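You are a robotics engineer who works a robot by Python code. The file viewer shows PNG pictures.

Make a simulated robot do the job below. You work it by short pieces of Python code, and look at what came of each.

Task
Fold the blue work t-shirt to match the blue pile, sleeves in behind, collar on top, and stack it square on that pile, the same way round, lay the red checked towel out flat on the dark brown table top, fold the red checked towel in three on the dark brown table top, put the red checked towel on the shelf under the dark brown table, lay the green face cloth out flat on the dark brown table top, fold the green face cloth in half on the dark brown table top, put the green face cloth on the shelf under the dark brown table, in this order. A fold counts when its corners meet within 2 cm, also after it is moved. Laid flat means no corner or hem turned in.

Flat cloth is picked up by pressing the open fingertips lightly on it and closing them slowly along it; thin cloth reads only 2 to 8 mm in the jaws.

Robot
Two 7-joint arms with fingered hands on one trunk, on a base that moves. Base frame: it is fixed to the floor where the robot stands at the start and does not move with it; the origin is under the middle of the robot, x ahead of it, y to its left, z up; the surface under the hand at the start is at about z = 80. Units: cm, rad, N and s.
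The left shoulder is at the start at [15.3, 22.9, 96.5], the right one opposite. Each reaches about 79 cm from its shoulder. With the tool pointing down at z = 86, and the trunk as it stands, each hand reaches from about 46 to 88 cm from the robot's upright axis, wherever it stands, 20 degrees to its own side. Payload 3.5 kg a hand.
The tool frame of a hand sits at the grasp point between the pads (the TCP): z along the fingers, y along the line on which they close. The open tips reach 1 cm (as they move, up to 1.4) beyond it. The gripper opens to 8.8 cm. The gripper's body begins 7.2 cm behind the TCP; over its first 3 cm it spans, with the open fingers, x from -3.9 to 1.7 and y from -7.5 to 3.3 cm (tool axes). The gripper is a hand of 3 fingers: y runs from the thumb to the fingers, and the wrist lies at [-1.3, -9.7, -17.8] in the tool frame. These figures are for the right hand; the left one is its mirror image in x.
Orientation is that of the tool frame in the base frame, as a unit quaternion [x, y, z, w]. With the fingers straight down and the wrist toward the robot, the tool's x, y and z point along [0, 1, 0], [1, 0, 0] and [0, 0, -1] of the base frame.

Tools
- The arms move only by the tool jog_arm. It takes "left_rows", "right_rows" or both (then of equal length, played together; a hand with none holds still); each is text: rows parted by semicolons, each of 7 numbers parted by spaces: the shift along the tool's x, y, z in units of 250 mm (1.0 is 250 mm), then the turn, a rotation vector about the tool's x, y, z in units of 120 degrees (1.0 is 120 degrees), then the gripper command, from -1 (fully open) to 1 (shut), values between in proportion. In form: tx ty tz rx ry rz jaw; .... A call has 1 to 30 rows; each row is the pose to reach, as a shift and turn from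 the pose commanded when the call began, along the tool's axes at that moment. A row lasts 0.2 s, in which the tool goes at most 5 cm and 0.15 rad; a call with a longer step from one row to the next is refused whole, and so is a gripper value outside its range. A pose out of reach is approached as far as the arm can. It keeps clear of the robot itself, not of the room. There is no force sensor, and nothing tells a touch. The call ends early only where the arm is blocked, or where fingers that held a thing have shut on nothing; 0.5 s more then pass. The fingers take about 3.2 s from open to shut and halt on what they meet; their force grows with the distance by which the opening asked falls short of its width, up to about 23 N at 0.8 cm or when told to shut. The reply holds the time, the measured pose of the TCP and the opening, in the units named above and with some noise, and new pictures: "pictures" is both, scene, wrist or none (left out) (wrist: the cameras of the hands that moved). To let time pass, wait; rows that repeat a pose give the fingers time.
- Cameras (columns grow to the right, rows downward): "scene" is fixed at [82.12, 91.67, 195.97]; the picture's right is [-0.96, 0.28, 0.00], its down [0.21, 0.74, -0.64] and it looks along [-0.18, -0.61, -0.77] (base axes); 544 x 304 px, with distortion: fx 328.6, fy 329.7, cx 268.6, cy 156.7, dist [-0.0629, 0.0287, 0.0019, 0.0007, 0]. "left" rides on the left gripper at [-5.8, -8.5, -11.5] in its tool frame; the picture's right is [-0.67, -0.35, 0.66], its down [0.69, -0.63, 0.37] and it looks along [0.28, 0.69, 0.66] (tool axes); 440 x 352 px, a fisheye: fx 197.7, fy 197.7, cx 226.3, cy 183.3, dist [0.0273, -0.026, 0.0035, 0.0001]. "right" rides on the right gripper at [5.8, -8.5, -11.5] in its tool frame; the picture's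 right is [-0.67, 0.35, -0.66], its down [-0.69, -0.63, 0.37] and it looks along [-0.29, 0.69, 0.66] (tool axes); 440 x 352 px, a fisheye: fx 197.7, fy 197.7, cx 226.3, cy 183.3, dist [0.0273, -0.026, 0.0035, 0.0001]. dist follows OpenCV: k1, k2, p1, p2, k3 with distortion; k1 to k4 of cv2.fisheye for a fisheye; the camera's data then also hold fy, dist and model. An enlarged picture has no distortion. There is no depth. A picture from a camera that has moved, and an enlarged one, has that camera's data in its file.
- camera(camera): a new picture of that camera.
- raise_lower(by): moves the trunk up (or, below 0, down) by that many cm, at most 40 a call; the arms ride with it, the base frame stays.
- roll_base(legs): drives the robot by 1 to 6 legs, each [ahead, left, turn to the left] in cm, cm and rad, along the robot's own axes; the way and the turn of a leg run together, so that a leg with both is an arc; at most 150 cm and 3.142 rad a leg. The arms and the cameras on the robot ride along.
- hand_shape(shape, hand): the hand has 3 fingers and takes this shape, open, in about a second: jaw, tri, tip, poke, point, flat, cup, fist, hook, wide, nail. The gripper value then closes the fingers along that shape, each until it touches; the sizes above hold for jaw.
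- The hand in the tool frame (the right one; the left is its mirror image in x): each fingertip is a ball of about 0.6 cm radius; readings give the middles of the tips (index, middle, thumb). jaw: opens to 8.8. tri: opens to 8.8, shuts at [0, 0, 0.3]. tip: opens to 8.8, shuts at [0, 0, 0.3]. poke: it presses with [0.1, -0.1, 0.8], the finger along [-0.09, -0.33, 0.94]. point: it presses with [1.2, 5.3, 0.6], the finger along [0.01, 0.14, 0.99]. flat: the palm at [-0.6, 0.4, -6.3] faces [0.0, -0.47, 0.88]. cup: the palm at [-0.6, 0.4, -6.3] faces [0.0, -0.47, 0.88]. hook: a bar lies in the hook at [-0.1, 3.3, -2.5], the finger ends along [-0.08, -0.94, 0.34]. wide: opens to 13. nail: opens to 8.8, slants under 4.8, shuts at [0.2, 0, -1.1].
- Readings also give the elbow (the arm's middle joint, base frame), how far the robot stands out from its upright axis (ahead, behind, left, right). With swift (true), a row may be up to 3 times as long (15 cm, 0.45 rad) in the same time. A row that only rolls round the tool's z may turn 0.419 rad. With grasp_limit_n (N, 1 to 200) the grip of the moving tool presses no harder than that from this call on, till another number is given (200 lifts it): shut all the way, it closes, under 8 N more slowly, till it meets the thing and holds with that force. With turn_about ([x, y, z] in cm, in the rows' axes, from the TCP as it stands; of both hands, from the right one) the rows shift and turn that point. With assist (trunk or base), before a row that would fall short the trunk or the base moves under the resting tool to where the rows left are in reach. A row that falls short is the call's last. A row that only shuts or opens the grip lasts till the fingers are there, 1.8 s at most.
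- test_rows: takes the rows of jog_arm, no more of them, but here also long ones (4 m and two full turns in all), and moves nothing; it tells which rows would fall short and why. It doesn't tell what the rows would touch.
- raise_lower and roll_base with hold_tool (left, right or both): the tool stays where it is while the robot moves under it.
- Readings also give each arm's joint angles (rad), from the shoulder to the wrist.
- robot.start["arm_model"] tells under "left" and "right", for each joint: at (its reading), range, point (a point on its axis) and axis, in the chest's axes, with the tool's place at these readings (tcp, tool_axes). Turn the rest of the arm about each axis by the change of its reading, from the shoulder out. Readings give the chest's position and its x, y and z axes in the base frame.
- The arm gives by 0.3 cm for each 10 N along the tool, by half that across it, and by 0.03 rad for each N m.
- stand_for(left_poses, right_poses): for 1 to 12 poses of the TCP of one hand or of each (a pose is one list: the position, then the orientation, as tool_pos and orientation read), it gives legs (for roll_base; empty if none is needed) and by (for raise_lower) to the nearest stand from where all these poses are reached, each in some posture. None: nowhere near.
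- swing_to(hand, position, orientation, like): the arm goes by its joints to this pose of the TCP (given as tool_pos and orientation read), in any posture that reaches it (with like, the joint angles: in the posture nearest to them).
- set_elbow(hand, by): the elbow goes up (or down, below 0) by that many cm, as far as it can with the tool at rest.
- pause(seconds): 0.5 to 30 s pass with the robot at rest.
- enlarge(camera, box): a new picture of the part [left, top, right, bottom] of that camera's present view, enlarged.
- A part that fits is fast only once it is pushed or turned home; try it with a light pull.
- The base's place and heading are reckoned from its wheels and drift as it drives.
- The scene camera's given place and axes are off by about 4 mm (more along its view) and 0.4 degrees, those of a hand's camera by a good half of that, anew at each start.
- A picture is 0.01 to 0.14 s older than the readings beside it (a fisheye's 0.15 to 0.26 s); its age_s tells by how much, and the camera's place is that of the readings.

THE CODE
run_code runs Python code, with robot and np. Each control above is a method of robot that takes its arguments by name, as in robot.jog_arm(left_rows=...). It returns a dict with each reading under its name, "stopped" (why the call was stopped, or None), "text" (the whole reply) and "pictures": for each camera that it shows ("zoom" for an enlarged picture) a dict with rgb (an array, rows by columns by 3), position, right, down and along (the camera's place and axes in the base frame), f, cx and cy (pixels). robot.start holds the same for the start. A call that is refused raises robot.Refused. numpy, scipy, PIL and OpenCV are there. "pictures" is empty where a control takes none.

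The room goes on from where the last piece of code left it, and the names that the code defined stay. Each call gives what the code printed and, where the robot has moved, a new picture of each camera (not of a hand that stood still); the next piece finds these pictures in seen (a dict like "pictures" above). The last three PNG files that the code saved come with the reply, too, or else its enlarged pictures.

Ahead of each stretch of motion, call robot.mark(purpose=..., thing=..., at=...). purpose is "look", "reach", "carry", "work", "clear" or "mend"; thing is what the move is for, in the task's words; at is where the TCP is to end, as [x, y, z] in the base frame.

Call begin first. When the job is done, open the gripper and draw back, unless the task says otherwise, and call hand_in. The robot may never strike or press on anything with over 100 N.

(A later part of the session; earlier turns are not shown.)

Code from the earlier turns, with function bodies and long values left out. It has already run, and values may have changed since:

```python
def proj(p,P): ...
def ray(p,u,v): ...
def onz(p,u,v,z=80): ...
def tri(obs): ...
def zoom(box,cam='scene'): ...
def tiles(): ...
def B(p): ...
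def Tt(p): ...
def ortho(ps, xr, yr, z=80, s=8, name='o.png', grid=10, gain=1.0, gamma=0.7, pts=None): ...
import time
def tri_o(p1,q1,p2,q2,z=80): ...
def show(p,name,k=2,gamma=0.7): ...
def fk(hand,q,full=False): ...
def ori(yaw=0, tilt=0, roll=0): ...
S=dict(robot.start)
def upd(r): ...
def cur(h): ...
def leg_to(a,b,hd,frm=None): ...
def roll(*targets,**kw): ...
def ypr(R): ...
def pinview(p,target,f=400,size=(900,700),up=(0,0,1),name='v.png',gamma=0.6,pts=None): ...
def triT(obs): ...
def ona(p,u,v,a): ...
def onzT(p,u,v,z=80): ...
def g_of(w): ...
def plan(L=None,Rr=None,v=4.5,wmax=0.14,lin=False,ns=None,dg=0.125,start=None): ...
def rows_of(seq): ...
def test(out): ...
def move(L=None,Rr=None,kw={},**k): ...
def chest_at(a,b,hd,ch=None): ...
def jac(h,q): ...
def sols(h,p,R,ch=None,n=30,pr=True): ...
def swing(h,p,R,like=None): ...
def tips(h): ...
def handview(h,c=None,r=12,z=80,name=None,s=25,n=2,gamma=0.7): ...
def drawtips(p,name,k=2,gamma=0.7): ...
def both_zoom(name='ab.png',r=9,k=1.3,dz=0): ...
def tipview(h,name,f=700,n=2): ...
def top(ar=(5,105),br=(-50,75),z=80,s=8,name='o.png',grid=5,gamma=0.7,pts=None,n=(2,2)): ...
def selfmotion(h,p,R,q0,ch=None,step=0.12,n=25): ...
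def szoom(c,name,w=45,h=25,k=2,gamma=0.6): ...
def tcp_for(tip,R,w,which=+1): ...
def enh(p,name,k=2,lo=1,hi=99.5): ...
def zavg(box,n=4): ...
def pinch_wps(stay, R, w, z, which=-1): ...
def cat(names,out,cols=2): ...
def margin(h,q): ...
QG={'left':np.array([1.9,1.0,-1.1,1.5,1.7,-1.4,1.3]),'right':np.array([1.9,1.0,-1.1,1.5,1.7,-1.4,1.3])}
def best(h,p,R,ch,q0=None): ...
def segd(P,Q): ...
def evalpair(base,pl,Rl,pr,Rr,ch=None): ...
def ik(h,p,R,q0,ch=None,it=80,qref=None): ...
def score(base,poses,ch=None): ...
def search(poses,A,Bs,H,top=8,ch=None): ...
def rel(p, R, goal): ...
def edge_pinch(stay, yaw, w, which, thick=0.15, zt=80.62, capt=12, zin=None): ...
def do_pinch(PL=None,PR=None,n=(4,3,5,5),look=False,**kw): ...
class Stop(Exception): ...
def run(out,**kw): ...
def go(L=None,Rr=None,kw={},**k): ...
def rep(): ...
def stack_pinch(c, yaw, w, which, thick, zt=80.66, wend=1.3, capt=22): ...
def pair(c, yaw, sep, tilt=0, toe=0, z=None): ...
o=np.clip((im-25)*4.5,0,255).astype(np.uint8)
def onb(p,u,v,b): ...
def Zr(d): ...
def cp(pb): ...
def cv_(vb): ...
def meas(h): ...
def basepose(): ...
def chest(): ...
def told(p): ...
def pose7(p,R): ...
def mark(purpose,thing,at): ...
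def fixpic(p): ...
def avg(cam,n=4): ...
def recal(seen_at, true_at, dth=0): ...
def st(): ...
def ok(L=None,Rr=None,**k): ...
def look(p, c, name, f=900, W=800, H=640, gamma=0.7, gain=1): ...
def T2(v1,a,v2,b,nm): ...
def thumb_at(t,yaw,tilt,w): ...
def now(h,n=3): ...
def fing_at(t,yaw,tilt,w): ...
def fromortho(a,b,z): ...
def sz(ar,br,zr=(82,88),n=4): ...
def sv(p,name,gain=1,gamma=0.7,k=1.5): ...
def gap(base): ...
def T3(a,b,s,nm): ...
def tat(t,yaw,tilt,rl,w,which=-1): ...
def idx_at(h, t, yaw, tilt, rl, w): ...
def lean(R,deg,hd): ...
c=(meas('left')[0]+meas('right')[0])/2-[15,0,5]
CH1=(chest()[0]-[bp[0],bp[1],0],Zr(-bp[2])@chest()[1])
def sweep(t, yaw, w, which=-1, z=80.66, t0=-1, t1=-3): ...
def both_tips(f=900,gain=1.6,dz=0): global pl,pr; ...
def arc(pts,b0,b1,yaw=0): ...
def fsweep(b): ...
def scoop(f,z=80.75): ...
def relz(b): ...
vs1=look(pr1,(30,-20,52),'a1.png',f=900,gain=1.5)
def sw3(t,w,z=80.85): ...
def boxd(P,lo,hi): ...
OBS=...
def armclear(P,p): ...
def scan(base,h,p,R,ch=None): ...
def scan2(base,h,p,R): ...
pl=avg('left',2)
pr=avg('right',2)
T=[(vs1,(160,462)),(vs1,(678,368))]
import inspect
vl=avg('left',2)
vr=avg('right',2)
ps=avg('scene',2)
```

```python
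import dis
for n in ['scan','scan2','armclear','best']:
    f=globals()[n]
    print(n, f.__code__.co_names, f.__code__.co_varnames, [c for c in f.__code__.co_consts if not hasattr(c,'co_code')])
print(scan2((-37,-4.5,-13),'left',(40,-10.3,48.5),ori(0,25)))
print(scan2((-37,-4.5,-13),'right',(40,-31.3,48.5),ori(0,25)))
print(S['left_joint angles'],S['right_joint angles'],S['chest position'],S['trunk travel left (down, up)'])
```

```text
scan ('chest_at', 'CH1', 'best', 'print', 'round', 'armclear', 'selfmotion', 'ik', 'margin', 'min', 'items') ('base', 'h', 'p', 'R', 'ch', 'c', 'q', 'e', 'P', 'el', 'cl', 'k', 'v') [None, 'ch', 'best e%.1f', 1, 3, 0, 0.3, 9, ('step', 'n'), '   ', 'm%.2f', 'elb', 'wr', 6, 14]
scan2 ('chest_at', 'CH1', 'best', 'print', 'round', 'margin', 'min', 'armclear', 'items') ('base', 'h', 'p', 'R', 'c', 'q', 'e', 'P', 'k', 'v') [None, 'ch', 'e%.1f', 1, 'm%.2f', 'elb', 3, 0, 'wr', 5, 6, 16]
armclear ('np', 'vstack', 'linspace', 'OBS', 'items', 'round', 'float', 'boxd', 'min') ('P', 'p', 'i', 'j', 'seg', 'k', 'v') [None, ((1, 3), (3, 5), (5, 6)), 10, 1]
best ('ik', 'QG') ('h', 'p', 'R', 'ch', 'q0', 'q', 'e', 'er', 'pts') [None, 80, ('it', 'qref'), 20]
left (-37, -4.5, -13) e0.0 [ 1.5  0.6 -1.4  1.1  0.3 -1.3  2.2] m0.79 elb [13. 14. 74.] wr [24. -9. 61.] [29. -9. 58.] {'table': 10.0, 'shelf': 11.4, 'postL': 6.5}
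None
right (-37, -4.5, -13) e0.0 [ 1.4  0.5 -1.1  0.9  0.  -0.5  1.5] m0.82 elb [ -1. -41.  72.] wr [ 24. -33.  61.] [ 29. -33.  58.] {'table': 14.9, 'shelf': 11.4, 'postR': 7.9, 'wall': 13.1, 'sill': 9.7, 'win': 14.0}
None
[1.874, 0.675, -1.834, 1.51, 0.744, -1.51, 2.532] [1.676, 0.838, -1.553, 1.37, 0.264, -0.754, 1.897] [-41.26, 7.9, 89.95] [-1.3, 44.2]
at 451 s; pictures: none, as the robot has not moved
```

```python
mark('carry','red checked towel',(40,-20.8,48.5))
r=go(L=[((17.1,-8,51),ori(0,25),0)],Rr=[((17.3,-29,51),ori(0,25),0)],kw=dict(grasp_limit_n=10))
rep()
for h in ['left','right']:
    print(h, np.round(Tt(cp(S[h+'_elbow'])),1), S[h+'_joint angles'])
```

```text
2 rows; err {'left': array([ 0.18,  0.  , -0.05]), 'right': array([ 0.3 ,  0.02, -0.01])} w {'left': 0.65, 'right': 0.82}
   left [17.28 -8.   50.95] cmd z 51.00 ytr [ 0.3 24.8 -0. ] tipz [50.99 50.95 50.65] [[-0.48, 0.72, 0.29], [0.93, 0.7, 0.32], [-0.02, -0.35, 0.17]] w 0.65
   right [ 17.6  -28.98  50.99] cmd z 51.00 ytr [ 0.1 25.1 -0.2] tipz [51.08 51.07 50.92] [[0.47, 0.85, 0.3], [-0.99, 0.82, 0.3], [0.2, -0.32, -0.07]] w 0.82
left [-4.5 15.4 81.2] [1.782, 0.593, -1.854, 1.361, 0.646, -1.435, 2.552]
right [-20.3 -42.9  78.2] [1.588, 0.737, -1.541, 1.201, 0.103, -0.672, 1.962]
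at 452 s; pictures: scene, right, left
```

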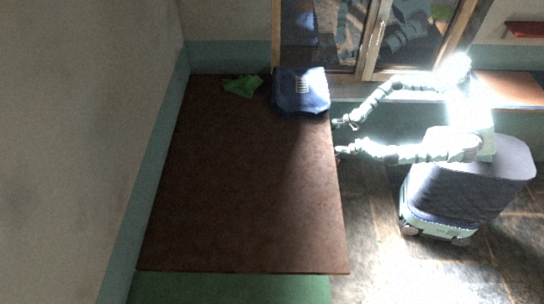

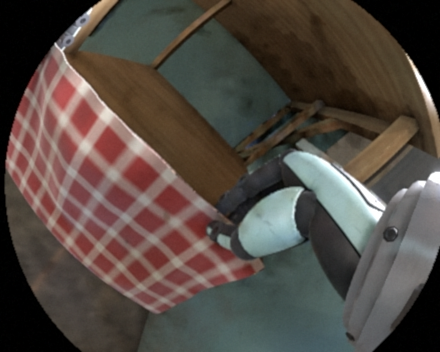

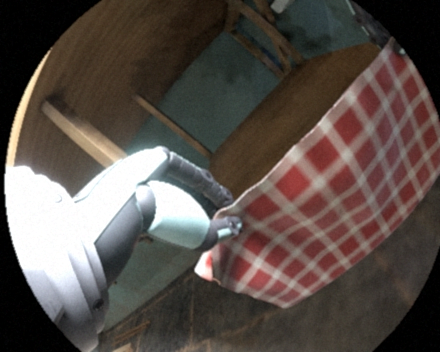

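```python
upd(robot.set_elbow(hand='left',by=-8))
upd(robot.set_elbow(hand='right',by=-5))
rep()
for h in ['left','right']:
    print(h, np.round(Tt(cp(S[h+'_elbow'])),1), S[h+'_joint angles'])
print(basepose(), S['chest position'])
```

```text
left [17.26 -8.03 50.93] cmd z 51.00 ytr [ 0.2 24.8  0. ] tipz [50.97 50.93 50.63] [[-0.48, 0.72, 0.29], [0.93, 0.7, 0.32], [-0.02, -0.35, 0.17]] w 0.65
   right [ 17.59 -29.04  50.98] cmd z 51.00 ytr [ 0.1 24.9 -0.2] tipz [51.06 51.06 50.91] [[0.47, 0.85, 0.3], [-0.99, 0.82, 0.3], [0.2, -0.32, -0.07]] w 0.82
left [-7.6 18.9 73.5] [1.449, 0.597, -1.316, 1.36, 0.38, -1.477, 2.189]
right [-22.8 -42.9  73.7] [1.389, 0.693, -1.161, 1.196, 0.143, -0.658, 1.567]
[-56.5039297   -0.92514559 -12.94311229] [-41.28, 7.91, 89.97]
at 455 s; pictures: scene
```

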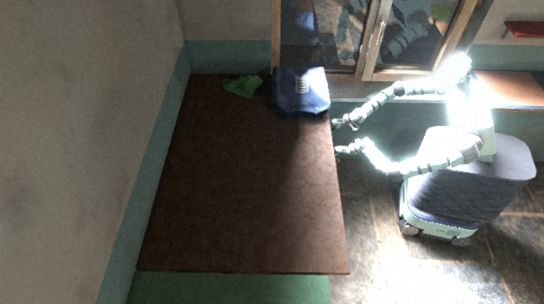

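```python
scan((-37,-4.5,-13),'left',(40,-10.3,48.5),ori(0,25))
scan((-37,-4.5,-13),'right',(40,-31.3,48.5),ori(0,25))
```

```text
left (-37, -4.5, -13) best e0.0 [ 1.5  0.6 -1.4  1.1  0.3 -1.3  2.2] [13. 14. 74.] {'table': 10.0, 'shelf': 11.4, 'postL': 6.5, 'postR': 31.5, 'wall': 39.5, 'sill': 36.0, 'win': 46.0}
    [ 2.   0.3 -2.6  1.1  0.9 -1.   2.9] m0.00 elb [14.  3. 85.] wr [29. -9. 58.] {'table': 5.7, 'shelf': 11.4, 'postL': 7.7}
    [ 2.   0.3 -2.5  1.1  0.8 -1.1  2.9] m0.05 elb [14.  3. 85.] wr [29. -9. 58.] {'table': 5.7, 'shelf': 11.4, 'postL': 7.5}
    [ 1.9  0.4 -2.3  1.1  0.7 -1.1  2.7] m0.26 elb [15.  6. 83.] wr [29. -9. 58.] {'table': 5.5, 'shelf': 11.4, 'postL': 6.9}
    [ 1.8  0.5 -2.1  1.1  0.7 -1.2  2.6] m0.39 elb [15.  9. 81.] wr [29. -9. 58.] {'table': 5.9, 'shelf': 11.4, 'postL': 6.5}
    [ 1.7  0.5 -1.9  1.1  0.6 -1.2  2.5] m0.52 elb [15. 11. 79.] wr [29. -9. 58.] {'table': 6.8, 'shelf': 11.4, 'postL': 6.4}
    [ 1.6  0.6 -1.7  1.1  0.5 -1.3  2.4] m0.65 elb [14. 13. 77.] wr [29. -9. 58.] {'table': 8.2, 'shelf': 11.4, 'postL': 6.4}
    [ 1.4  0.5 -1.2  1.1  0.2 -1.3  2.1] m0.93 elb [11. 14. 72.] wr [29. -9. 58.] {'table': 12.0, 'shelf': 11.4, 'postL': 6.7}
    [ 1.3  0.5 -1.   1.1  0.1 -1.2  1.9] m0.89 elb [ 9. 14. 69.] wr [29. -9. 58.] {'table': 13.8, 'shelf': 11.4, 'postL': 7.1}
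    [ 1.2  0.4 -0.8  1.1 -0.  -1.2  1.8] m0.82 elb [ 8. 14. 67.] wr [29. -9. 58.] {'shelf': 11.4, 'postL': 7.5}
    [ 1.1  0.3 -0.6  1.1 -0.1 -1.1  1.6] m0.73 elb [ 6. 13. 65.] wr [29. -9. 58.] {'shelf': 11.4, 'postL': 7.7}
    [ 1.1  0.2 -0.5  1.1 -0.3 -1.1  1.5] m0.64 elb [ 4. 11. 64.] wr [29. -9. 58.] {'shelf': 11.4, 'postL': 8.0}
    [ 1.   0.1 -0.3  1.1 -0.4 -1.   1.3] m0.53 elb [ 2.  9. 63.] wr [29. -9. 58.] {'shelf': 11.4, 'postL': 8.0}
    [ 1.   0.  -0.1  1.1 -0.5 -0.9  1.2] m0.42 elb [-0.  7. 63.] wr [29. -9. 58.] {'shelf': 11.4, 'postL': 8.0}
    [ 1.  -0.1  0.1  1.1 -0.6 -0.8  1. ] m0.31 elb [-1.  5. 63.] wr [29. -9. 58.] {'shelf': 11.4, 'postL': 8.0}
    [ 1.  -0.2  0.3  1.1 -0.7 -0.7  0.9] m0.21 elb [-3.  2. 63.] wr [29. -9. 58.] {'shelf': 11.4, 'postL': 8.0}
right (-37, -4.5, -13) best e0.0 [ 1.4  0.5 -1.1  0.9  0.  -0.5  1.5] [ -1. -41.  72.] {'table': 14.9, 'shelf': 11.4, 'postL': 31.6, 'postR': 7.9, 'wall': 13.1, 'sill': 9.7, 'win': 14.0}
    [ 1.9  0.4 -2.6  0.8  0.  -0.6  3. ] m0.00 elb [  5. -35.  82.] wr [ 29. -33.  58.] {'table': 10.4, 'shelf': 11.4, 'postR': 7.9, 'sill': 12.3}
    [ 1.9  0.4 -2.5  0.8  0.  -0.6  2.9] m0.09 elb [  5. -36.  82.] wr [ 29. -33.  58.] {'table': 10.6, 'shelf': 11.4, 'postR': 7.9, 'sill': 12.2}
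    [ 1.9  0.4 -2.3  0.9  0.  -0.5  2.7] m0.29 elb [  4. -38.  81.] wr [ 29. -33.  58.] {'table': 11.0, 'shelf': 11.4, 'postR': 7.9, 'sill': 12.0}
    [ 1.8  0.5 -2.1  0.9  0.  -0.5  2.5] m0.49 elb [  3. -39.  80.] wr [ 29. -33.  58.] {'table': 11.6, 'shelf': 11.4, 'postR': 7.9, 'sill': 11.6}
    [ 1.7  0.5 -1.9  0.9  0.  -0.5  2.3] m0.70 elb [  3. -40.  78.] wr [ 29. -33.  58.] {'table': 12.4, 'shelf': 11.4, 'postR': 7.9, 'sill': 11.3}
    [ 1.6  0.5 -1.7  0.9  0.  -0.5  2.1] m0.82 elb [  2. -41.  77.] wr [ 29. -33.  58.] {'table': 13.0, 'shelf': 11.4, 'postR': 7.9, 'sill': 10.8, 'win': 13.9}
    [ 1.6  0.5 -1.5  0.9  0.  -0.5  1.9] m0.82 elb [  1. -41.  75.] wr [ 29. -33.  58.] {'table': 13.7, 'shelf': 11.4, 'postR': 7.9, 'wall': 13.9, 'sill': 10.4, 'win': 13.5}
    [ 1.5  0.5 -1.3  0.9  0.  -0.5  1.7] m0.82 elb [ -0. -41.  73.] wr [ 29. -33.  58.] {'shelf': 11.4, 'postR': 7.9, 'wall': 13.4, 'sill': 10.0, 'win': 13.6}
    [ 1.3  0.5 -0.9  0.9  0.1 -0.5  1.2] m0.82 elb [ -2. -40.  70.] wr [ 29. -33.  58.] {'shelf': 11.4, 'postR': 7.9, 'wall': 12.8, 'sill': 9.5}
    [ 1.3  0.4 -0.7  0.8  0.1 -0.5  1. ] m0.80 elb [ -3. -39.  69.] wr [ 29. -33.  58.] {'shelf': 11.4, 'postR': 7.9, 'wall': 12.8, 'sill': 9.5}
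    [ 1.2  0.3 -0.5  0.8  0.1 -0.5  0.8] m0.73 elb [ -4. -38.  68.] wr [ 29. -33.  58.] {'shelf': 11.4, 'postR': 7.9, 'wall': 13.2, 'sill': 9.8}
    [ 1.2  0.3 -0.3  0.8  0.1 -0.5  0.6] m0.66 elb [ -4. -36.  67.] wr [ 29. -33.  58.] {'shelf': 11.4, 'postR': 7.9, 'sill': 10.5}
    [ 1.2  0.2 -0.1  0.8  0.1 -0.5  0.4] m0.58 elb [ -4. -35.  66.] wr [ 29. -33.  58.] {'shelf': 11.4, 'postR': 7.9, 'sill': 11.6}
    [ 1.2  0.1  0.   0.8  0.2 -0.5  0.1] m0.50 elb [ -5. -33.  66.] wr [ 29. -33.  58.] {'shelf': 11.4, 'postR': 7.9, 'sill': 12.4}
    [ 1.2  0.   0.2  0.8  0.2 -0.5 -0.1] m0.42 elb [ -4. -31.  66.] wr [ 29. -33.  58.] {'shelf': 11.4, 'postR': 7.9, 'sill': 12.4}
    [ 1.2 -0.1  0.4  0.8  0.2 -0.5 -0.3] m0.34 elb [ -4. -29.  66.] wr [ 29. -33.  58.] {'shelf': 11.4, 'postR': 7.9, 'sill': 12.4}
    [ 1.3 -0.1  0.6  0.8  0.2 -0.5 -0.5] m0.27 elb [ -4. -27.  67.] wr [ 29. -33.  58.] {'shelf': 11.4, 'postR': 7.9, 'sill': 12.4}
at 455 s; pictures: none, as the robot has not moved
```

```python
roll((-37.5,-3.3,-13))
rep(); print(basepose())
for h in ['left','right']:
    print(h, np.round(Tt(cp(S[h+'_elbow'])),1))
vl=avg('left',3); vr=avg('right',3)
sv(vl,'l.png',gain=1.8,k=2); sv(vr,'r.png',gain=1.8,k=2)
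```

```text
roll [[19.05, 1.94, -0.001]] stopped None base [-37.6  -3.3 -12.9]
   left [ 36.23 -10.34  50.84] cmd z 0.00 ytr [ 0.1 24.7  0.1] tipz [50.88 50.84 50.54] [[-0.48, 0.72, 0.29], [0.93, 0.7, 0.32], [-0.02, -0.35, 0.17]] w 0.65
   right [ 36.57 -31.32  50.9 ] cmd z 0.00 ytr [ 0.3 24.9 -0.3] tipz [50.98 50.98 50.83] [[0.47, 0.85, 0.3], [-0.93, 0.91, 0.34], [0.2, -0.32, -0.07]] w 0.82
[-37.60767454  -3.34936527 -12.94311229]
left [11.3 16.6 73.5]
right [ -3.9 -45.2  73.7]
at 457 s; pictures: scene, right, left, l.png, r.png
```

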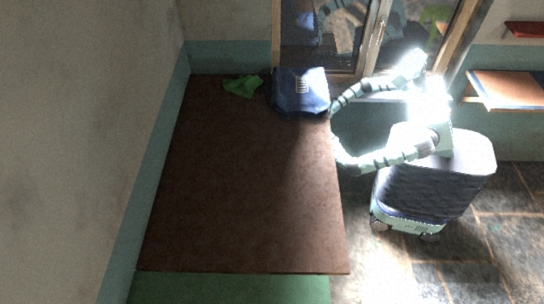

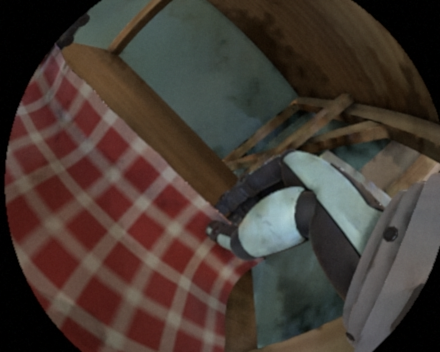

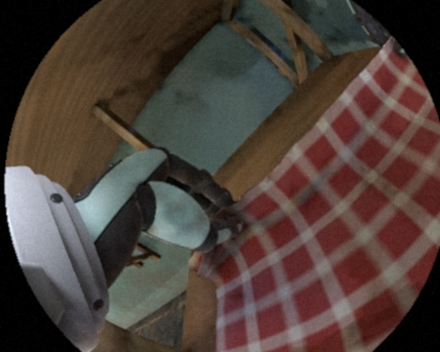

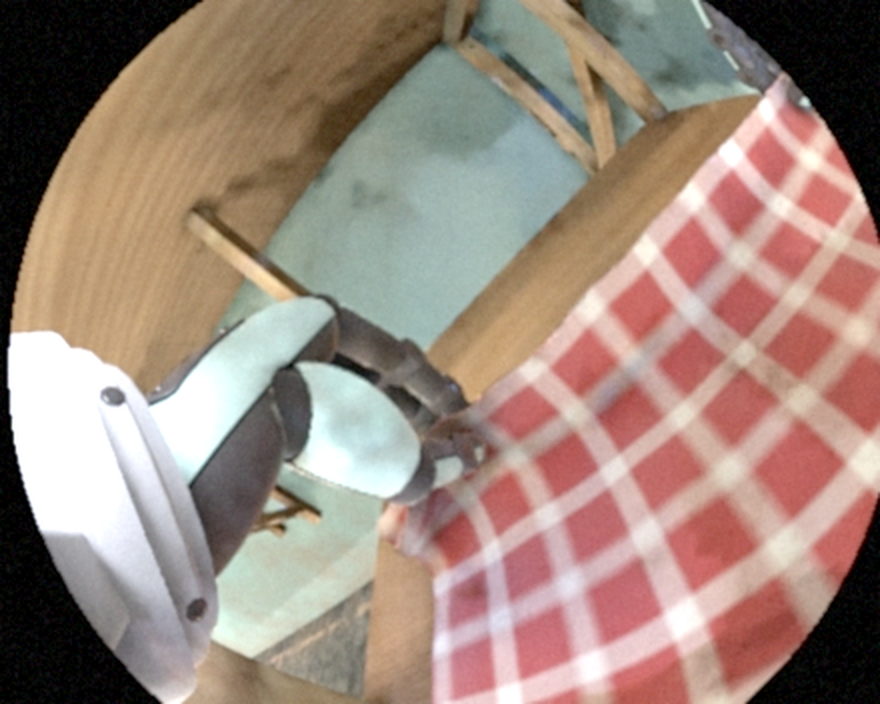

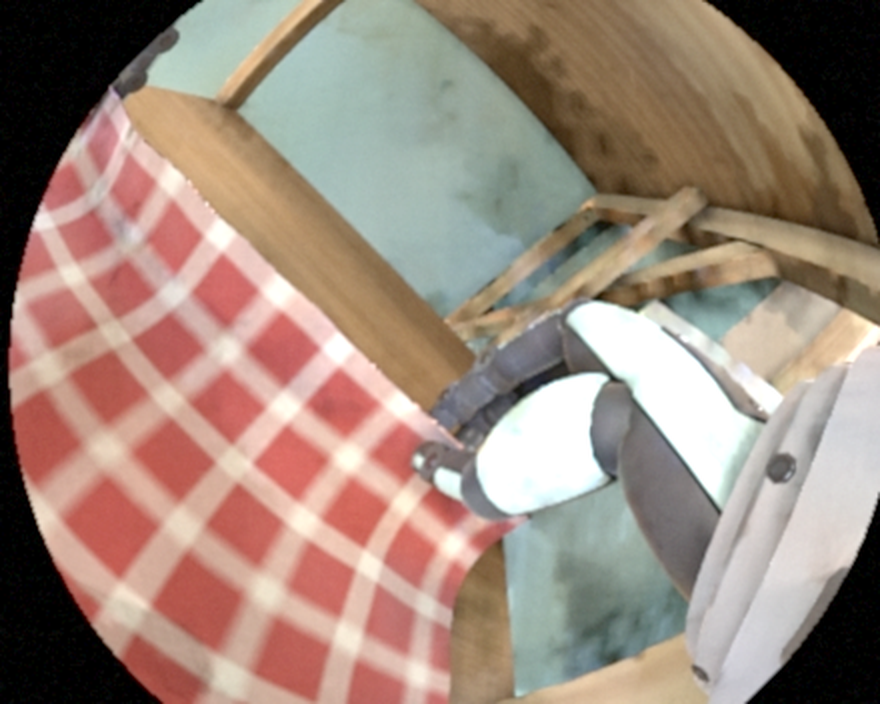

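```python
ortho([vl],(15,72),(-48,8),z=46.7,s=12,name='a.png',grid=5,gain=1.8)
ortho([vr],(15,72),(-48,8),z=46.7,s=12,name='b.png',grid=5,gain=1.8)
cat(['a.png','b.png'],'c.png')
```

```text
at 457 s; pictures: c.png
```

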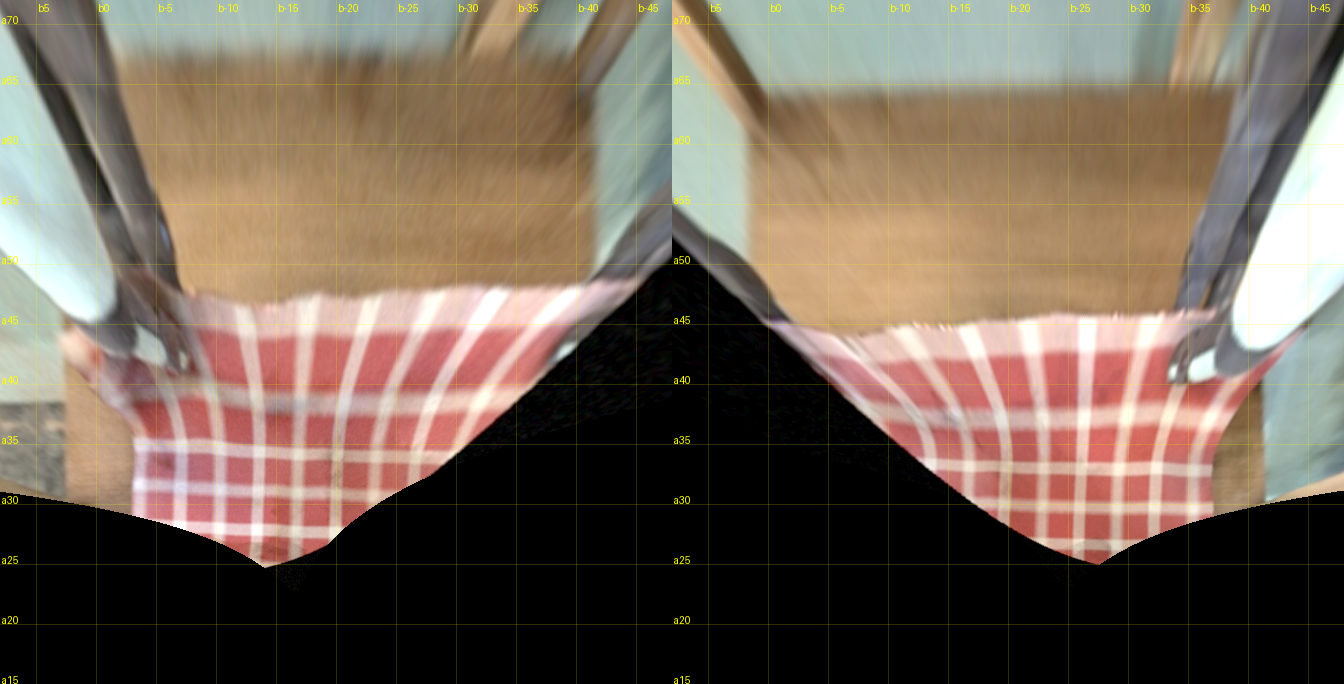

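```python
r=go(L=[((39.5,-10.34,48.7),ori(0,25),0)],Rr=[((39.7,-31.32,48.7),ori(0,25),0)],ns=[4],kw=dict(grasp_limit_n=10))
rep()
for h in ['left','right']:
    print(h, np.round(Tt(cp(S[h+'_elbow'])),1))
vl=avg('left',3); vr=avg('right',3)
sv(vl,'l.png',gain=1.8,k=2); sv(vr,'r.png',gain=1.8,k=2)
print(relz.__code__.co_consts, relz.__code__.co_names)
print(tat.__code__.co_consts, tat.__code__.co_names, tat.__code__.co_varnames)
```

```text
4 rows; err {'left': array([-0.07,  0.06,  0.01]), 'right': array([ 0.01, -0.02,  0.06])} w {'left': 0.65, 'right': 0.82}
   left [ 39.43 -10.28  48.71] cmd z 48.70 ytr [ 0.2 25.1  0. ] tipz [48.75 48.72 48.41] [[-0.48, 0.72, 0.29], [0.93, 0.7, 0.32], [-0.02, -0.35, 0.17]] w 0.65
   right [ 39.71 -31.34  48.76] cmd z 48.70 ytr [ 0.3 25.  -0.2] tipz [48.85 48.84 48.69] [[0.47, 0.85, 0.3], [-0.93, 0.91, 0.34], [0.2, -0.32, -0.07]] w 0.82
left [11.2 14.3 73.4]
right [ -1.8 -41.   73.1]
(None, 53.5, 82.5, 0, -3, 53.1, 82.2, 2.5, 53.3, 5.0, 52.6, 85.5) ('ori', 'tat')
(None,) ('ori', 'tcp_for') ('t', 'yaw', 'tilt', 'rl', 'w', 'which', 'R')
at 459 s; pictures: scene, right, left, l.png, r.png
```

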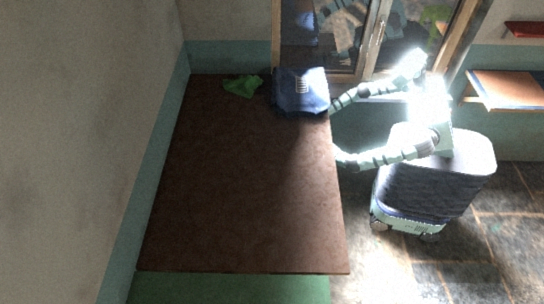

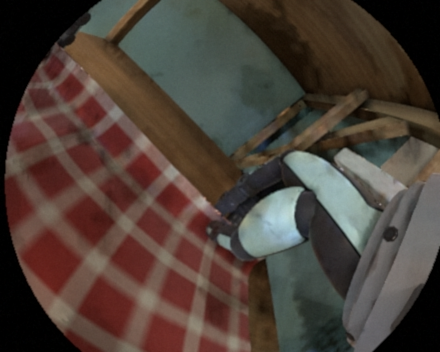

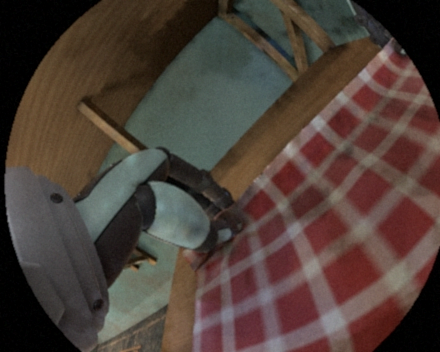

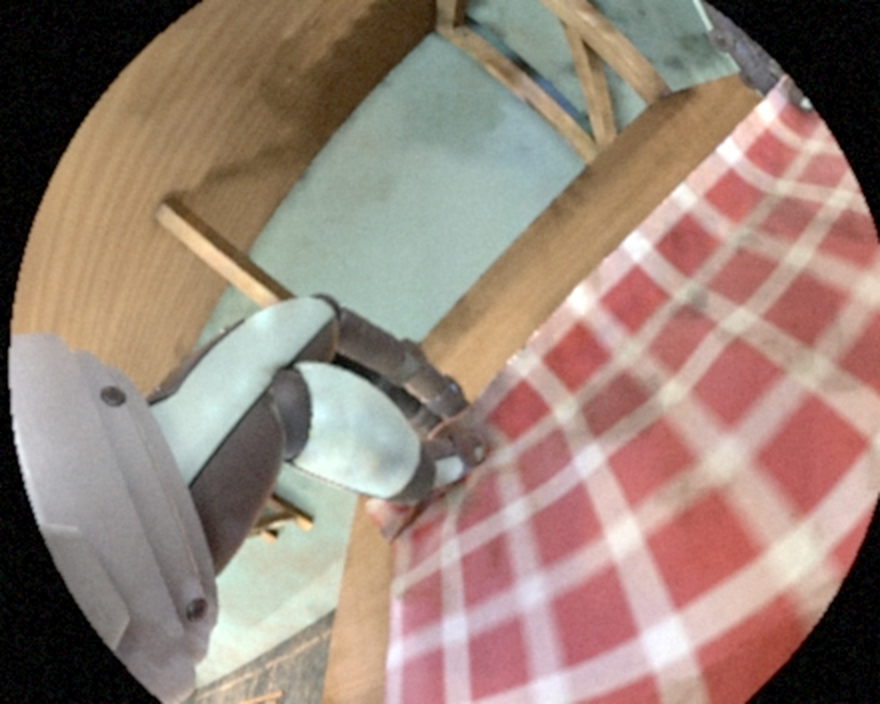

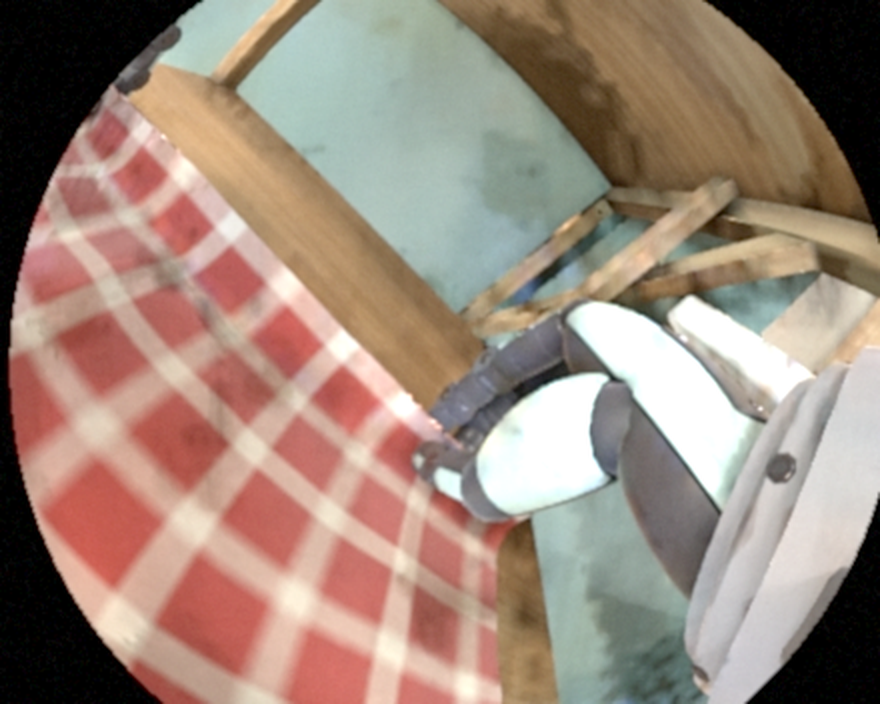

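```python
print(tat((39.2,-10.3,48.4),0,25,0,0))
mark('clear','red checked towel',(41.5,-20.8,49.5))
Lw=[tat((39.2,-10.3,48.4),0,25,0,w) for w in (2.2,4.0)]
Rw=[tat((39.45,-31.3,48.5),0,25,0,w) for w in (2.2,4.0)]
print(Lw,Rw)
```

```text
(array([ 39.65625626, -10.3       ,  48.88860027]), array([[ 0.        ,  0.90630779,  0.42261826],
       [ 1.        ,  0.        ,  0.        ],
       [ 0.        ,  0.42261826, -0.90630779]]), 0)
[(array([ 40.65319483, -10.3       ,  49.35348036]), array([[ 0.        ,  0.90630779,  0.42261826],
       [ 1.        ,  0.        ,  0.        ],
       [ 0.        ,  0.42261826, -0.90630779]]), 2.2), (array([ 41.46887184, -10.3       ,  49.73383679]), array([[ 0.        ,  0.90630779,  0.42261826],
       [ 1.        ,  0.        ,  0.        ],
       [ 0.        ,  0.42261826, -0.90630779]]), 4.0)] [(array([ 40.90319483, -31.3       ,  49.45348036]), array([[ 0.        ,  0.90630779,  0.42261826],
       [ 1.        ,  0.        ,  0.        ],
       [ 0.        ,  0.42261826, -0.90630779]]), 2.2), (array([ 41.71887184, -31.3       ,  49.83383679]), array([[ 0.        ,  0.90630779,  0.42261826],
       [ 1.        ,  0.        ,  0.        ],
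       [ 0.        ,  0.42261826, -0.90630779]]), 4.0)]
at 459 s; pictures: none, as the robot has not moved
```

```python
r=go(L=Lw,Rr=Rw,ns=[3,3])
rep()
vl=avg('left',3); vr=avg('right',3)
sv(vl,'l.png',gain=1.8,k=2); sv(vr,'r.png',gain=1.8,k=2)
```

```text
6 rows; err {'left': array([-0.05,  0.04, -0.07]), 'right': array([-0.04, -0.05,  0.03])} w {'left': 3.74, 'right': 3.88}
   left [ 41.42 -10.26  49.66] cmd z 49.73 ytr [ 0.2 25.1  0. ] tipz [50.38 50.33 48.22] [[-0.46, 2.59, 0.42], [0.89, 2.59, 0.47], [-0.01, -2.64, 0.35]] w 3.74
   right [ 41.68 -31.35  49.86] cmd z 49.83 ytr [ 0.3 25.  -0.2] tipz [50.64 50.6  48.58] [[0.52, 2.59, 0.34], [-0.91, 2.54, 0.37], [-0.04, -2.56, 0.22]] w 3.88
at 461 s; pictures: scene, right, left, l.png, r.png
```

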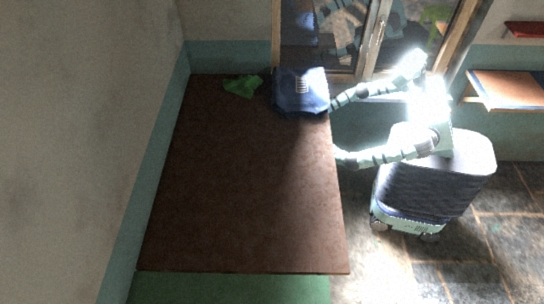

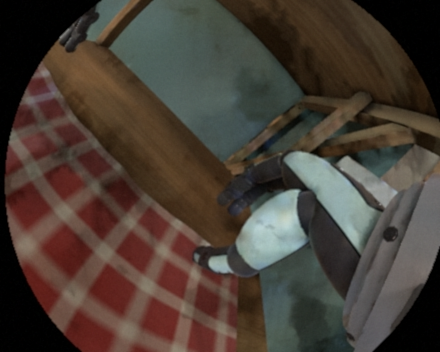

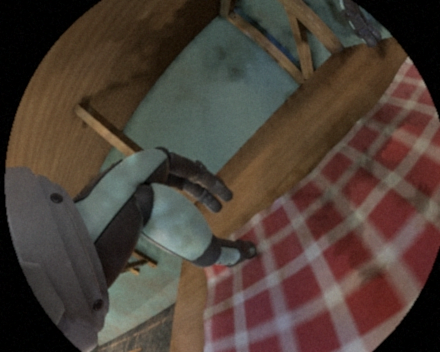

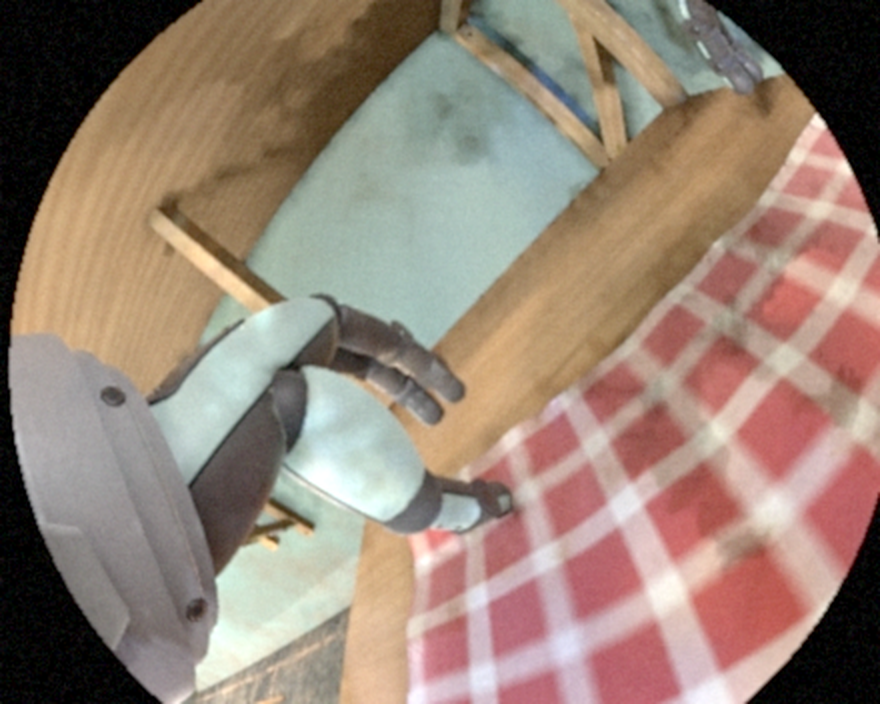

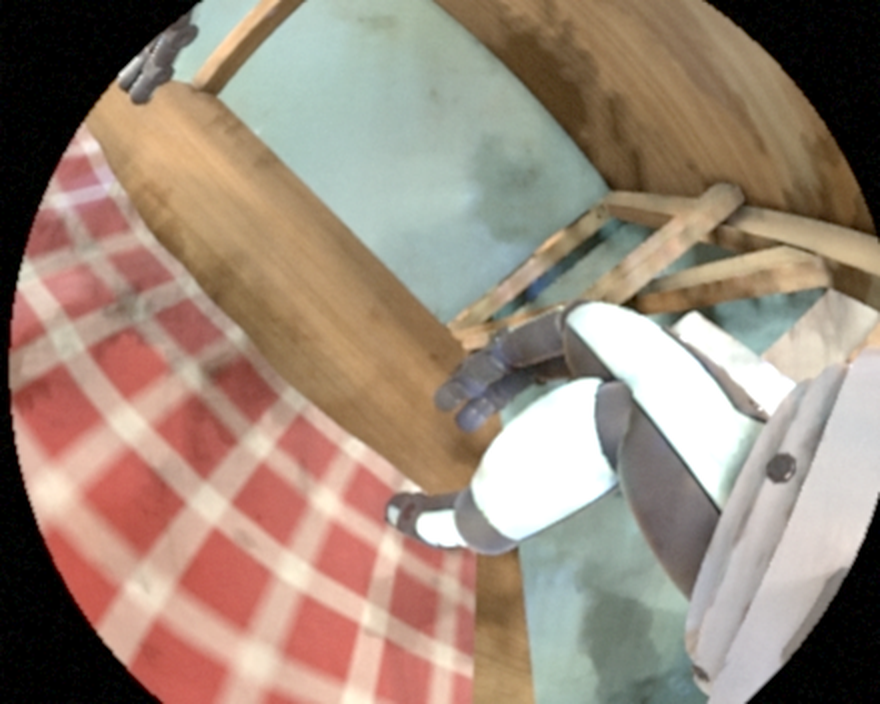

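```python
for yw,ln in [(90,25),(90,35),(90,45),(75,35)]:
    R=lean(ori(yw),ln,0)
    print(yw,ln)
    for base,p in [((-37.6,-3.3,-13),(38,-20.8,48)),((-19.6,-3.3,-13),(56,-20.8,48)),((-22,-3.3,-13),(56,-20.8,48))]:
        scan2(base,'right',p,R)
print(S['right_joint angles'])
scan2((-37.6,-3.3,-13),'left',(14,5,56),ori(0,25))
scan2((-37.6,-3.3,-13),'left',(14,12,92),ori(0,10))
scan2((-37.6,-3.3,-13),'left',(24,12,92),ori(0,10))
```

```text
90 25
right (-37.6, -3.3, -13) e3.1 [ 1.6  0.2 -0.8  0.3  1.9 -1.  -1.7] m0.30 elb [  2. -31.  75.] wr [ 29. -30.  65.] [ 31. -26.  61.] {'table': 9.5, 'shelf': 14.0, 'postR': 10.8, 'sill': 15.8}
right (-19.6, -3.3, -13) e3.1 [ 1.6  0.2 -0.8  0.3  1.9 -1.  -1.7] m0.30 elb [ 20. -31.  75.] wr [ 47. -30.  65.] [ 49. -26.  61.] {'table': 2.9, 'shelf': 14.0, 'postR': 9.5, 'sill': 15.8}
right (-22, -3.3, -13) e5.6 [ 1.7  0.1 -0.7  0.   2.  -1.  -1.9] m0.00 elb [ 19. -28.  78.] wr [ 44. -29.  65.] [ 46. -26.  61.] {'table': 1.7, 'shelf': 14.1, 'postR': 12.3}
90 35
right (-37.6, -3.3, -13) e0.7 [ 1.6  0.2 -0.7  0.3  2.  -0.9 -2. ] m0.24 elb [  2. -31.  75.] wr [ 28. -30.  63.] [ 31. -27.  60.] {'table': 10.5, 'shelf': 13.2, 'postR': 10.2, 'sill': 14.9}
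right (-19.6, -3.3, -13) e0.7 [ 1.6  0.2 -0.7  0.3  2.  -0.9 -2. ] m0.24 elb [ 20. -31.  75.] wr [ 46. -30.  63.] [ 49. -27.  60.] {'table': 3.2, 'shelf': 13.2, 'postR': 9.7, 'sill': 14.9}
right (-22, -3.3, -13) e3.5 [ 1.7  0.1 -0.6  0.   2.  -0.9 -2.1] m0.00 elb [ 19. -28.  77.] wr [ 44. -29.  63.] [ 46. -26.  60.] {'table': 2.3, 'shelf': 13.0, 'postR': 12.0}
90 45
right (-37.6, -3.3, -13) e0.0 [ 1.8  0.4 -2.   0.5  0.3  0.5  0.1] m0.50 elb [  3. -34.  78.] wr [ 26. -30.  61.] [ 29. -27.  58.] {'table': 11.1, 'shelf': 11.9, 'postR': 10.0, 'sill': 14.3}
right (-19.6, -3.3, -13) e0.0 [ 1.8  0.4 -2.   0.5  0.3  0.5  0.1] m0.50 elb [ 21. -34.  78.] wr [ 44. -30.  61.] [ 47. -27.  58.] {'table': 1.1, 'shelf': 11.9, 'postR': 7.2, 'sill': 14.3}
right (-22, -3.3, -13) e2.0 [ 1.8  0.2 -2.4  0.3  0.7  0.7  0.1] m0.13 elb [ 19. -31.  77.] wr [ 43. -29.  62.] [ 46. -26.  59.] {'table': 2.4, 'shelf': 12.9, 'postR': 10.3, 'sill': 15.6}
75 35
right (-37.6, -3.3, -13) e0.0 [ 1.5  0.3 -0.6  0.5  1.8 -0.7 -1.8] m0.46 elb [  0. -33.  72.] wr [ 27. -30.  62.] [ 30. -27.  59.] {'table': 12.9, 'shelf': 12.2, 'postR': 10.0, 'sill': 14.2}
right (-19.6, -3.3, -13) e0.0 [ 1.5  0.3 -0.6  0.5  1.8 -0.7 -1.8] m0.46 elb [ 18. -33.  72.] wr [ 45. -30.  62.] [ 48. -27.  59.] {'table': 6.4, 'shelf': 12.2, 'postR': 8.1, 'sill': 14.2}
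right (-22, -3.3, -13) e2.3 [ 1.6  0.1 -0.5  0.1  2.  -0.8 -2.1] m0.05 elb [ 18. -29.  76.] wr [ 43. -29.  62.] [ 46. -26.  59.] {'table': 3.4, 'shelf': 12.0, 'postR': 11.5, 'sill': 15.6}
[1.508, 0.496, -1.206, 0.747, 0.117, -0.396, 1.487]
left (-37.6, -3.3, -13) e0.0 [ 0.9  1.  -1.2  2.4  0.3 -2.2  2.5] m0.08 elb [ 2. 34. 71.] wr [-2.  6. 68.] [ 3.  6. 65.] {}
left (-37.6, -3.3, -13) e0.0 [ 2.3  1.8 -0.9  2.5  2.3 -2.1  2.1] m0.00 elb [ -1.  41. 100.] wr [  1.  13. 108.] [  5.  13. 104.] {}
left (-37.6, -3.3, -13) e0.0 [ 2.1  1.7 -1.   2.2  2.  -1.9  1.8] m0.29 elb [ 2. 39. 99.] wr [ 11.  13. 108.] [ 15.  13. 104.] {}
at 461 s; pictures: none, as the robot has not moved
```

```python
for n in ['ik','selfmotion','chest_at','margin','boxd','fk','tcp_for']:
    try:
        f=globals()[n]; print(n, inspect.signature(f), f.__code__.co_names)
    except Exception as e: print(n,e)
c=chest_at((-37.6,-3.3,-13),CH1); print(c)
o=best('right',np.array((38,-20.8,48.)),ori(0,25),c); print(o)
print(QG)
import time
t=time.time(); sm=selfmotion('right',np.array((38,-20.8,48.)),ori(0,25),c,o[0]) if False else None
dis.dis(scan)
```

```text
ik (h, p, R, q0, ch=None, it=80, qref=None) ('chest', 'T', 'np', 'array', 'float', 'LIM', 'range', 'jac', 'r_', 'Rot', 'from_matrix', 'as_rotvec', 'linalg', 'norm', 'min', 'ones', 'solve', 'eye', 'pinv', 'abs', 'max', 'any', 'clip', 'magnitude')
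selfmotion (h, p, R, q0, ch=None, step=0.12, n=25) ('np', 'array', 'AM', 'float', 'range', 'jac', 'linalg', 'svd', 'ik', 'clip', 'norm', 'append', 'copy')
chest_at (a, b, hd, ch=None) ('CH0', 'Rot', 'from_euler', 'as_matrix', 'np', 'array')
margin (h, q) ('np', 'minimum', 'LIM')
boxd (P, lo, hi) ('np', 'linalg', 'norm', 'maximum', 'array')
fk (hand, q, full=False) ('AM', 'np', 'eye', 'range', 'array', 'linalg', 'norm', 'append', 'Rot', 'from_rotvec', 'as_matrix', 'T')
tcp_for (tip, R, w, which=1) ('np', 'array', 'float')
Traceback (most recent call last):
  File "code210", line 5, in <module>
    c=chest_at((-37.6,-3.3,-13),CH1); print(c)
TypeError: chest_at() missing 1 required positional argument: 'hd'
at 461 s; pictures: none, as the robot has not moved
```

```python
c=chest_at(-37.6,-3.3,-13,CH1); print(c)
o=best('right',np.array((38,-20.8,48.)),ori(0,25),c); print(o)
t=time.time() if 'time' in globals() else None
import time
t=time.time(); sm=selfmotion('right',np.array((38,-20.8,48.)),ori(0,25),o[0],c,step=0.3,n=9); print(time.time()-t,len(sm)); print(sm[0])
print(chest())
```

```text
(array([-25.31042542,  -6.00126943,  89.9       ]), array([[ 0.84703201,  0.22554142,  0.48122445],
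       [-0.19610992,  0.97424238, -0.11140931],
       [-0.494     ,  0.        ,  0.8695    ]]))
(array([ 1.51503401,  0.38511056, -1.36128881,  0.89696255,  0.06352111,
       -0.70365605,  1.82199354]), np.float64(1.4870931394440788e-10), array([[-26.14011983, -23.41298087,  88.162505  ],
       [-24.98426866, -30.02063308,  88.75965955],
       [-17.67005244, -32.62955963,  84.13732866],
       [  0.12894683, -35.93808533,  72.97155621],
       [  7.9548106 , -33.12165093,  68.20430759],
       [ 21.70159756, -22.072029  ,  60.02557867],
       [ 26.56108225, -22.06096532,  57.44220637]]))
0.03983497619628906 15
(array([ 1.97225075,  0.18044348, -2.56563   ,  0.88485395,  0.37564126,
       -0.67400882,  2.83629738]), array([  4.65760873, -28.72257468,  82.17825016]))
(array([-25.37058314,  -6.03134101,  89.97      ]), array([[ 8.48373517e-01,  2.22798870e-01,  4.80357272e-01],
       [-1.93765259e-01,  9.74855253e-01, -1.09924614e-01],
       [-4.92800000e-01,  1.00000000e-04,  8.70200000e-01]]))
at 461 s; pictures: none, as the robot has not moved
```

```python
def clr(h,q,c,p):
    # returns min clearance, which
    q_,e_,er_,P=ik(h,p,RR_,q,c,it=1) if False else (None,None,None,None)
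def armpts(h,q,c):
    o=fk(h,q,full=True)
    return o
o=fk('right',np.array(S['right_joint angles']),full=True)
print(len(o),[np.shape(x) for x in o])
o2=ik('right',np.array((38,-20.8,48.)),ori(0,25),np.array(S['right_joint angles']),c)
print([np.shape(x) for x in o2])
```

```text
4 [(3,), (3, 3), (7, 3), (7, 3)]
[(7,), (), (), (7, 3)]
at 461 s; pictures: none, as the robot has not moved
```

```python
def bd(X,lo,hi):
    return np.linalg.norm(np.maximum(0,np.maximum(np.array(lo)-X,X-np.array(hi))),axis=-1)
def clr(P,p):
    m=(99,None)
    for (A,Bq,rad,nm) in [(P[1],P[3],5.5,'up'),(P[3],P[5],4.5,'fore'),(P[5],P[6],4.5,'wr'),(P[6],0.5*(P[6]+p),4.0,'palm')]:
        X=A+np.linspace(0,1,14)[:,None]*(Bq-A)
        for k,(lo,hi) in OBS.items():
            if k=='shelf' and nm=='palm': continue
            d=bd(X,lo,hi).min()-rad
            if d<m[0]: m=(d,nm+':'+k)
    return m
def bestclr(base,h,p,R,q0=None,allq=False):
    c=chest_at(*base,CH1); p=np.array(p,float)
    if q0 is None: q0=np.array(S[h+'_joint angles'])
    q,e,er,P=ik(h,p,R,q0,c)
    if e>0.2 or er>0.02: return None
    out=[]
    for qq,el in [(q,None)]+selfmotion(h,p,R,q,c,step=0.3,n=8):
        q2,e,er,P=ik(h,p,R,qq,c,it=3)
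        mg=margin(h,q2).min()
        if mg<0.12 or e>0.3: continue
        d,w=clr(P,p)
        out.append((round(d,1),w,np.round(P[3]),np.round(q2,2),round(mg,2)))
    if not out: return None
    if allq: return out
    return max(out,key=lambda x:x[0])
t=time.time()
res=[]
for ba in (-26,-22,-18,-14):
  for bb in (-13,-8,-3):
    for hd in (-20,-10,0):
        bl=None
        for yw,tl in [(0,25),(0,45),(20,30)]:
            o=bestclr((ba,bb,hd),'left',(54,-12,48),ori(yw,tl))
            if o and (bl is None or o[0]>bl[0][0]): bl=(o,yw,tl)
        br=None
        for yw,tl in [(0,25),(0,45)]:
            o=bestclr((ba,bb,hd),'right',(54,-29.5,48),ori(yw,tl))
            if o and (br is None or o[0]>br[0][0]): br=(o,yw,tl)
        if bl and br: res.append((min(bl[0][0],br[0][0]),(ba,bb,hd),bl,br))
res.sort(key=lambda x:-x[0])
for x in res[:8]: print(x)
print(time.time()-t)
```

```text
(np.float64(5.3), (-22, -13, -10), ((np.float64(5.3), 'fore:postL', array([12., -5., 63.]), array([ 1.03, -0.19,  0.17,  1.05, -1.07, -0.95,  1.51]), np.float64(0.21)), 20, 30), ((np.float64(5.3), 'fore:postR', array([  9., -31.,  65.]), array([ 1.17, -0.24,  0.43,  0.96, -0.2 , -0.45,  0.  ]), np.float64(0.16)), 0, 25))
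(np.float64(4.6), (-26, -13, -10), ((np.float64(5.4), 'wr:shelf', array([12., -5., 66.]), array([ 1.21, -0.14,  0.28,  0.78, -1.18, -0.89,  1.62]), np.float64(0.27)), 20, 30), ((np.float64(4.6), 'fore:postR', array([ 11., -32.,  70.]), array([ 1.4 , -0.15,  0.6 ,  0.55, -0.48, -0.26,  0.12]), np.float64(0.25)), 0, 25))
(np.float64(4.6), (-18, -13, -10), ((np.float64(4.9), 'fore:postL', array([12., -4., 61.]), array([ 0.88, -0.22,  0.06,  1.24, -1.01, -1.01,  1.47]), np.float64(0.18)), 20, 30), ((np.float64(4.6), 'fore:postR', array([  9., -32.,  62.]), array([ 0.96, -0.18,  0.14,  1.2 , -0.14, -0.6 ,  0.22]), np.float64(0.22)), 0, 25))
(np.float64(4.5), (-14, -13, -10), ((np.float64(4.5), 'fore:postL', array([12., -3., 60.]), array([ 0.74, -0.24, -0.04,  1.39, -0.99, -1.07,  1.46]), np.float64(0.16)), 20, 30), ((np.float64(4.6), 'fore:postR', array([  9., -32.,  60.]), array([ 0.81, -0.19,  0.05,  1.4 , -0.11, -0.67,  0.23]), np.float64(0.21)), 0, 25))
(np.float64(4.2), (-22, -8, -20), ((np.float64(4.2), 'fore:postL', array([12., -3., 62.]), array([ 0.96, -0.12,  0.19,  1.18, -0.98, -1.06,  1.53]), np.float64(0.28)), 20, 30), ((np.float64(5.0), 'fore:postR', array([ 11., -31.,  71.]), array([ 1.42, -0.21,  0.5 ,  0.49, -0.3 , -0.23, -0.05]), np.float64(0.19)), 0, 25))
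(np.float64(3.7), (-22, -8, -10), ((np.float64(3.7), 'fore:postL', array([13., -2., 66.]), array([ 1.17, -0.25,  0.22,  0.83, -1.23, -1.  ,  1.69]), np.float64(0.15)), 20, 30), ((np.float64(5.7), 'fore:postR', array([  9., -29.,  64.]), array([ 1.13, -0.14,  0.38,  1.  ,  0.03, -0.51, -0.1 ]), np.float64(0.27)), 0, 25))
(np.float64(3.7), (-18, -13, -20), ((np.float64(4.6), 'fore:postL', array([12., -3., 59.]), array([ 0.73, -0.07,  0.08,  1.47, -0.82, -1.1 ,  1.43]), np.float64(0.33)), 20, 30), ((np.float64(3.7), 'fore:postR', array([ 10., -35.,  66.]), array([ 1.16, -0.24,  0.01,  0.86, -0.35, -0.47,  0.44]), np.float64(0.16)), 0, 25))
(np.float64(3.7), (-14, -13, -20), ((np.float64(3.9), 'fore:postL', array([13., -2., 58.]), array([ 0.61, -0.1 , -0.  ,  1.6 , -0.82, -1.16,  1.45]), np.float64(0.3)), 20, 30), ((np.float64(3.7), 'fore:postR', array([  9., -35.,  63.]), array([ 0.96, -0.23, -0.11,  1.14, -0.24, -0.59,  0.4 ]), np.float64(0.17)), 0, 25))
10.004710674285889
at 461 s; pictures: none, as the robot has not moved
```

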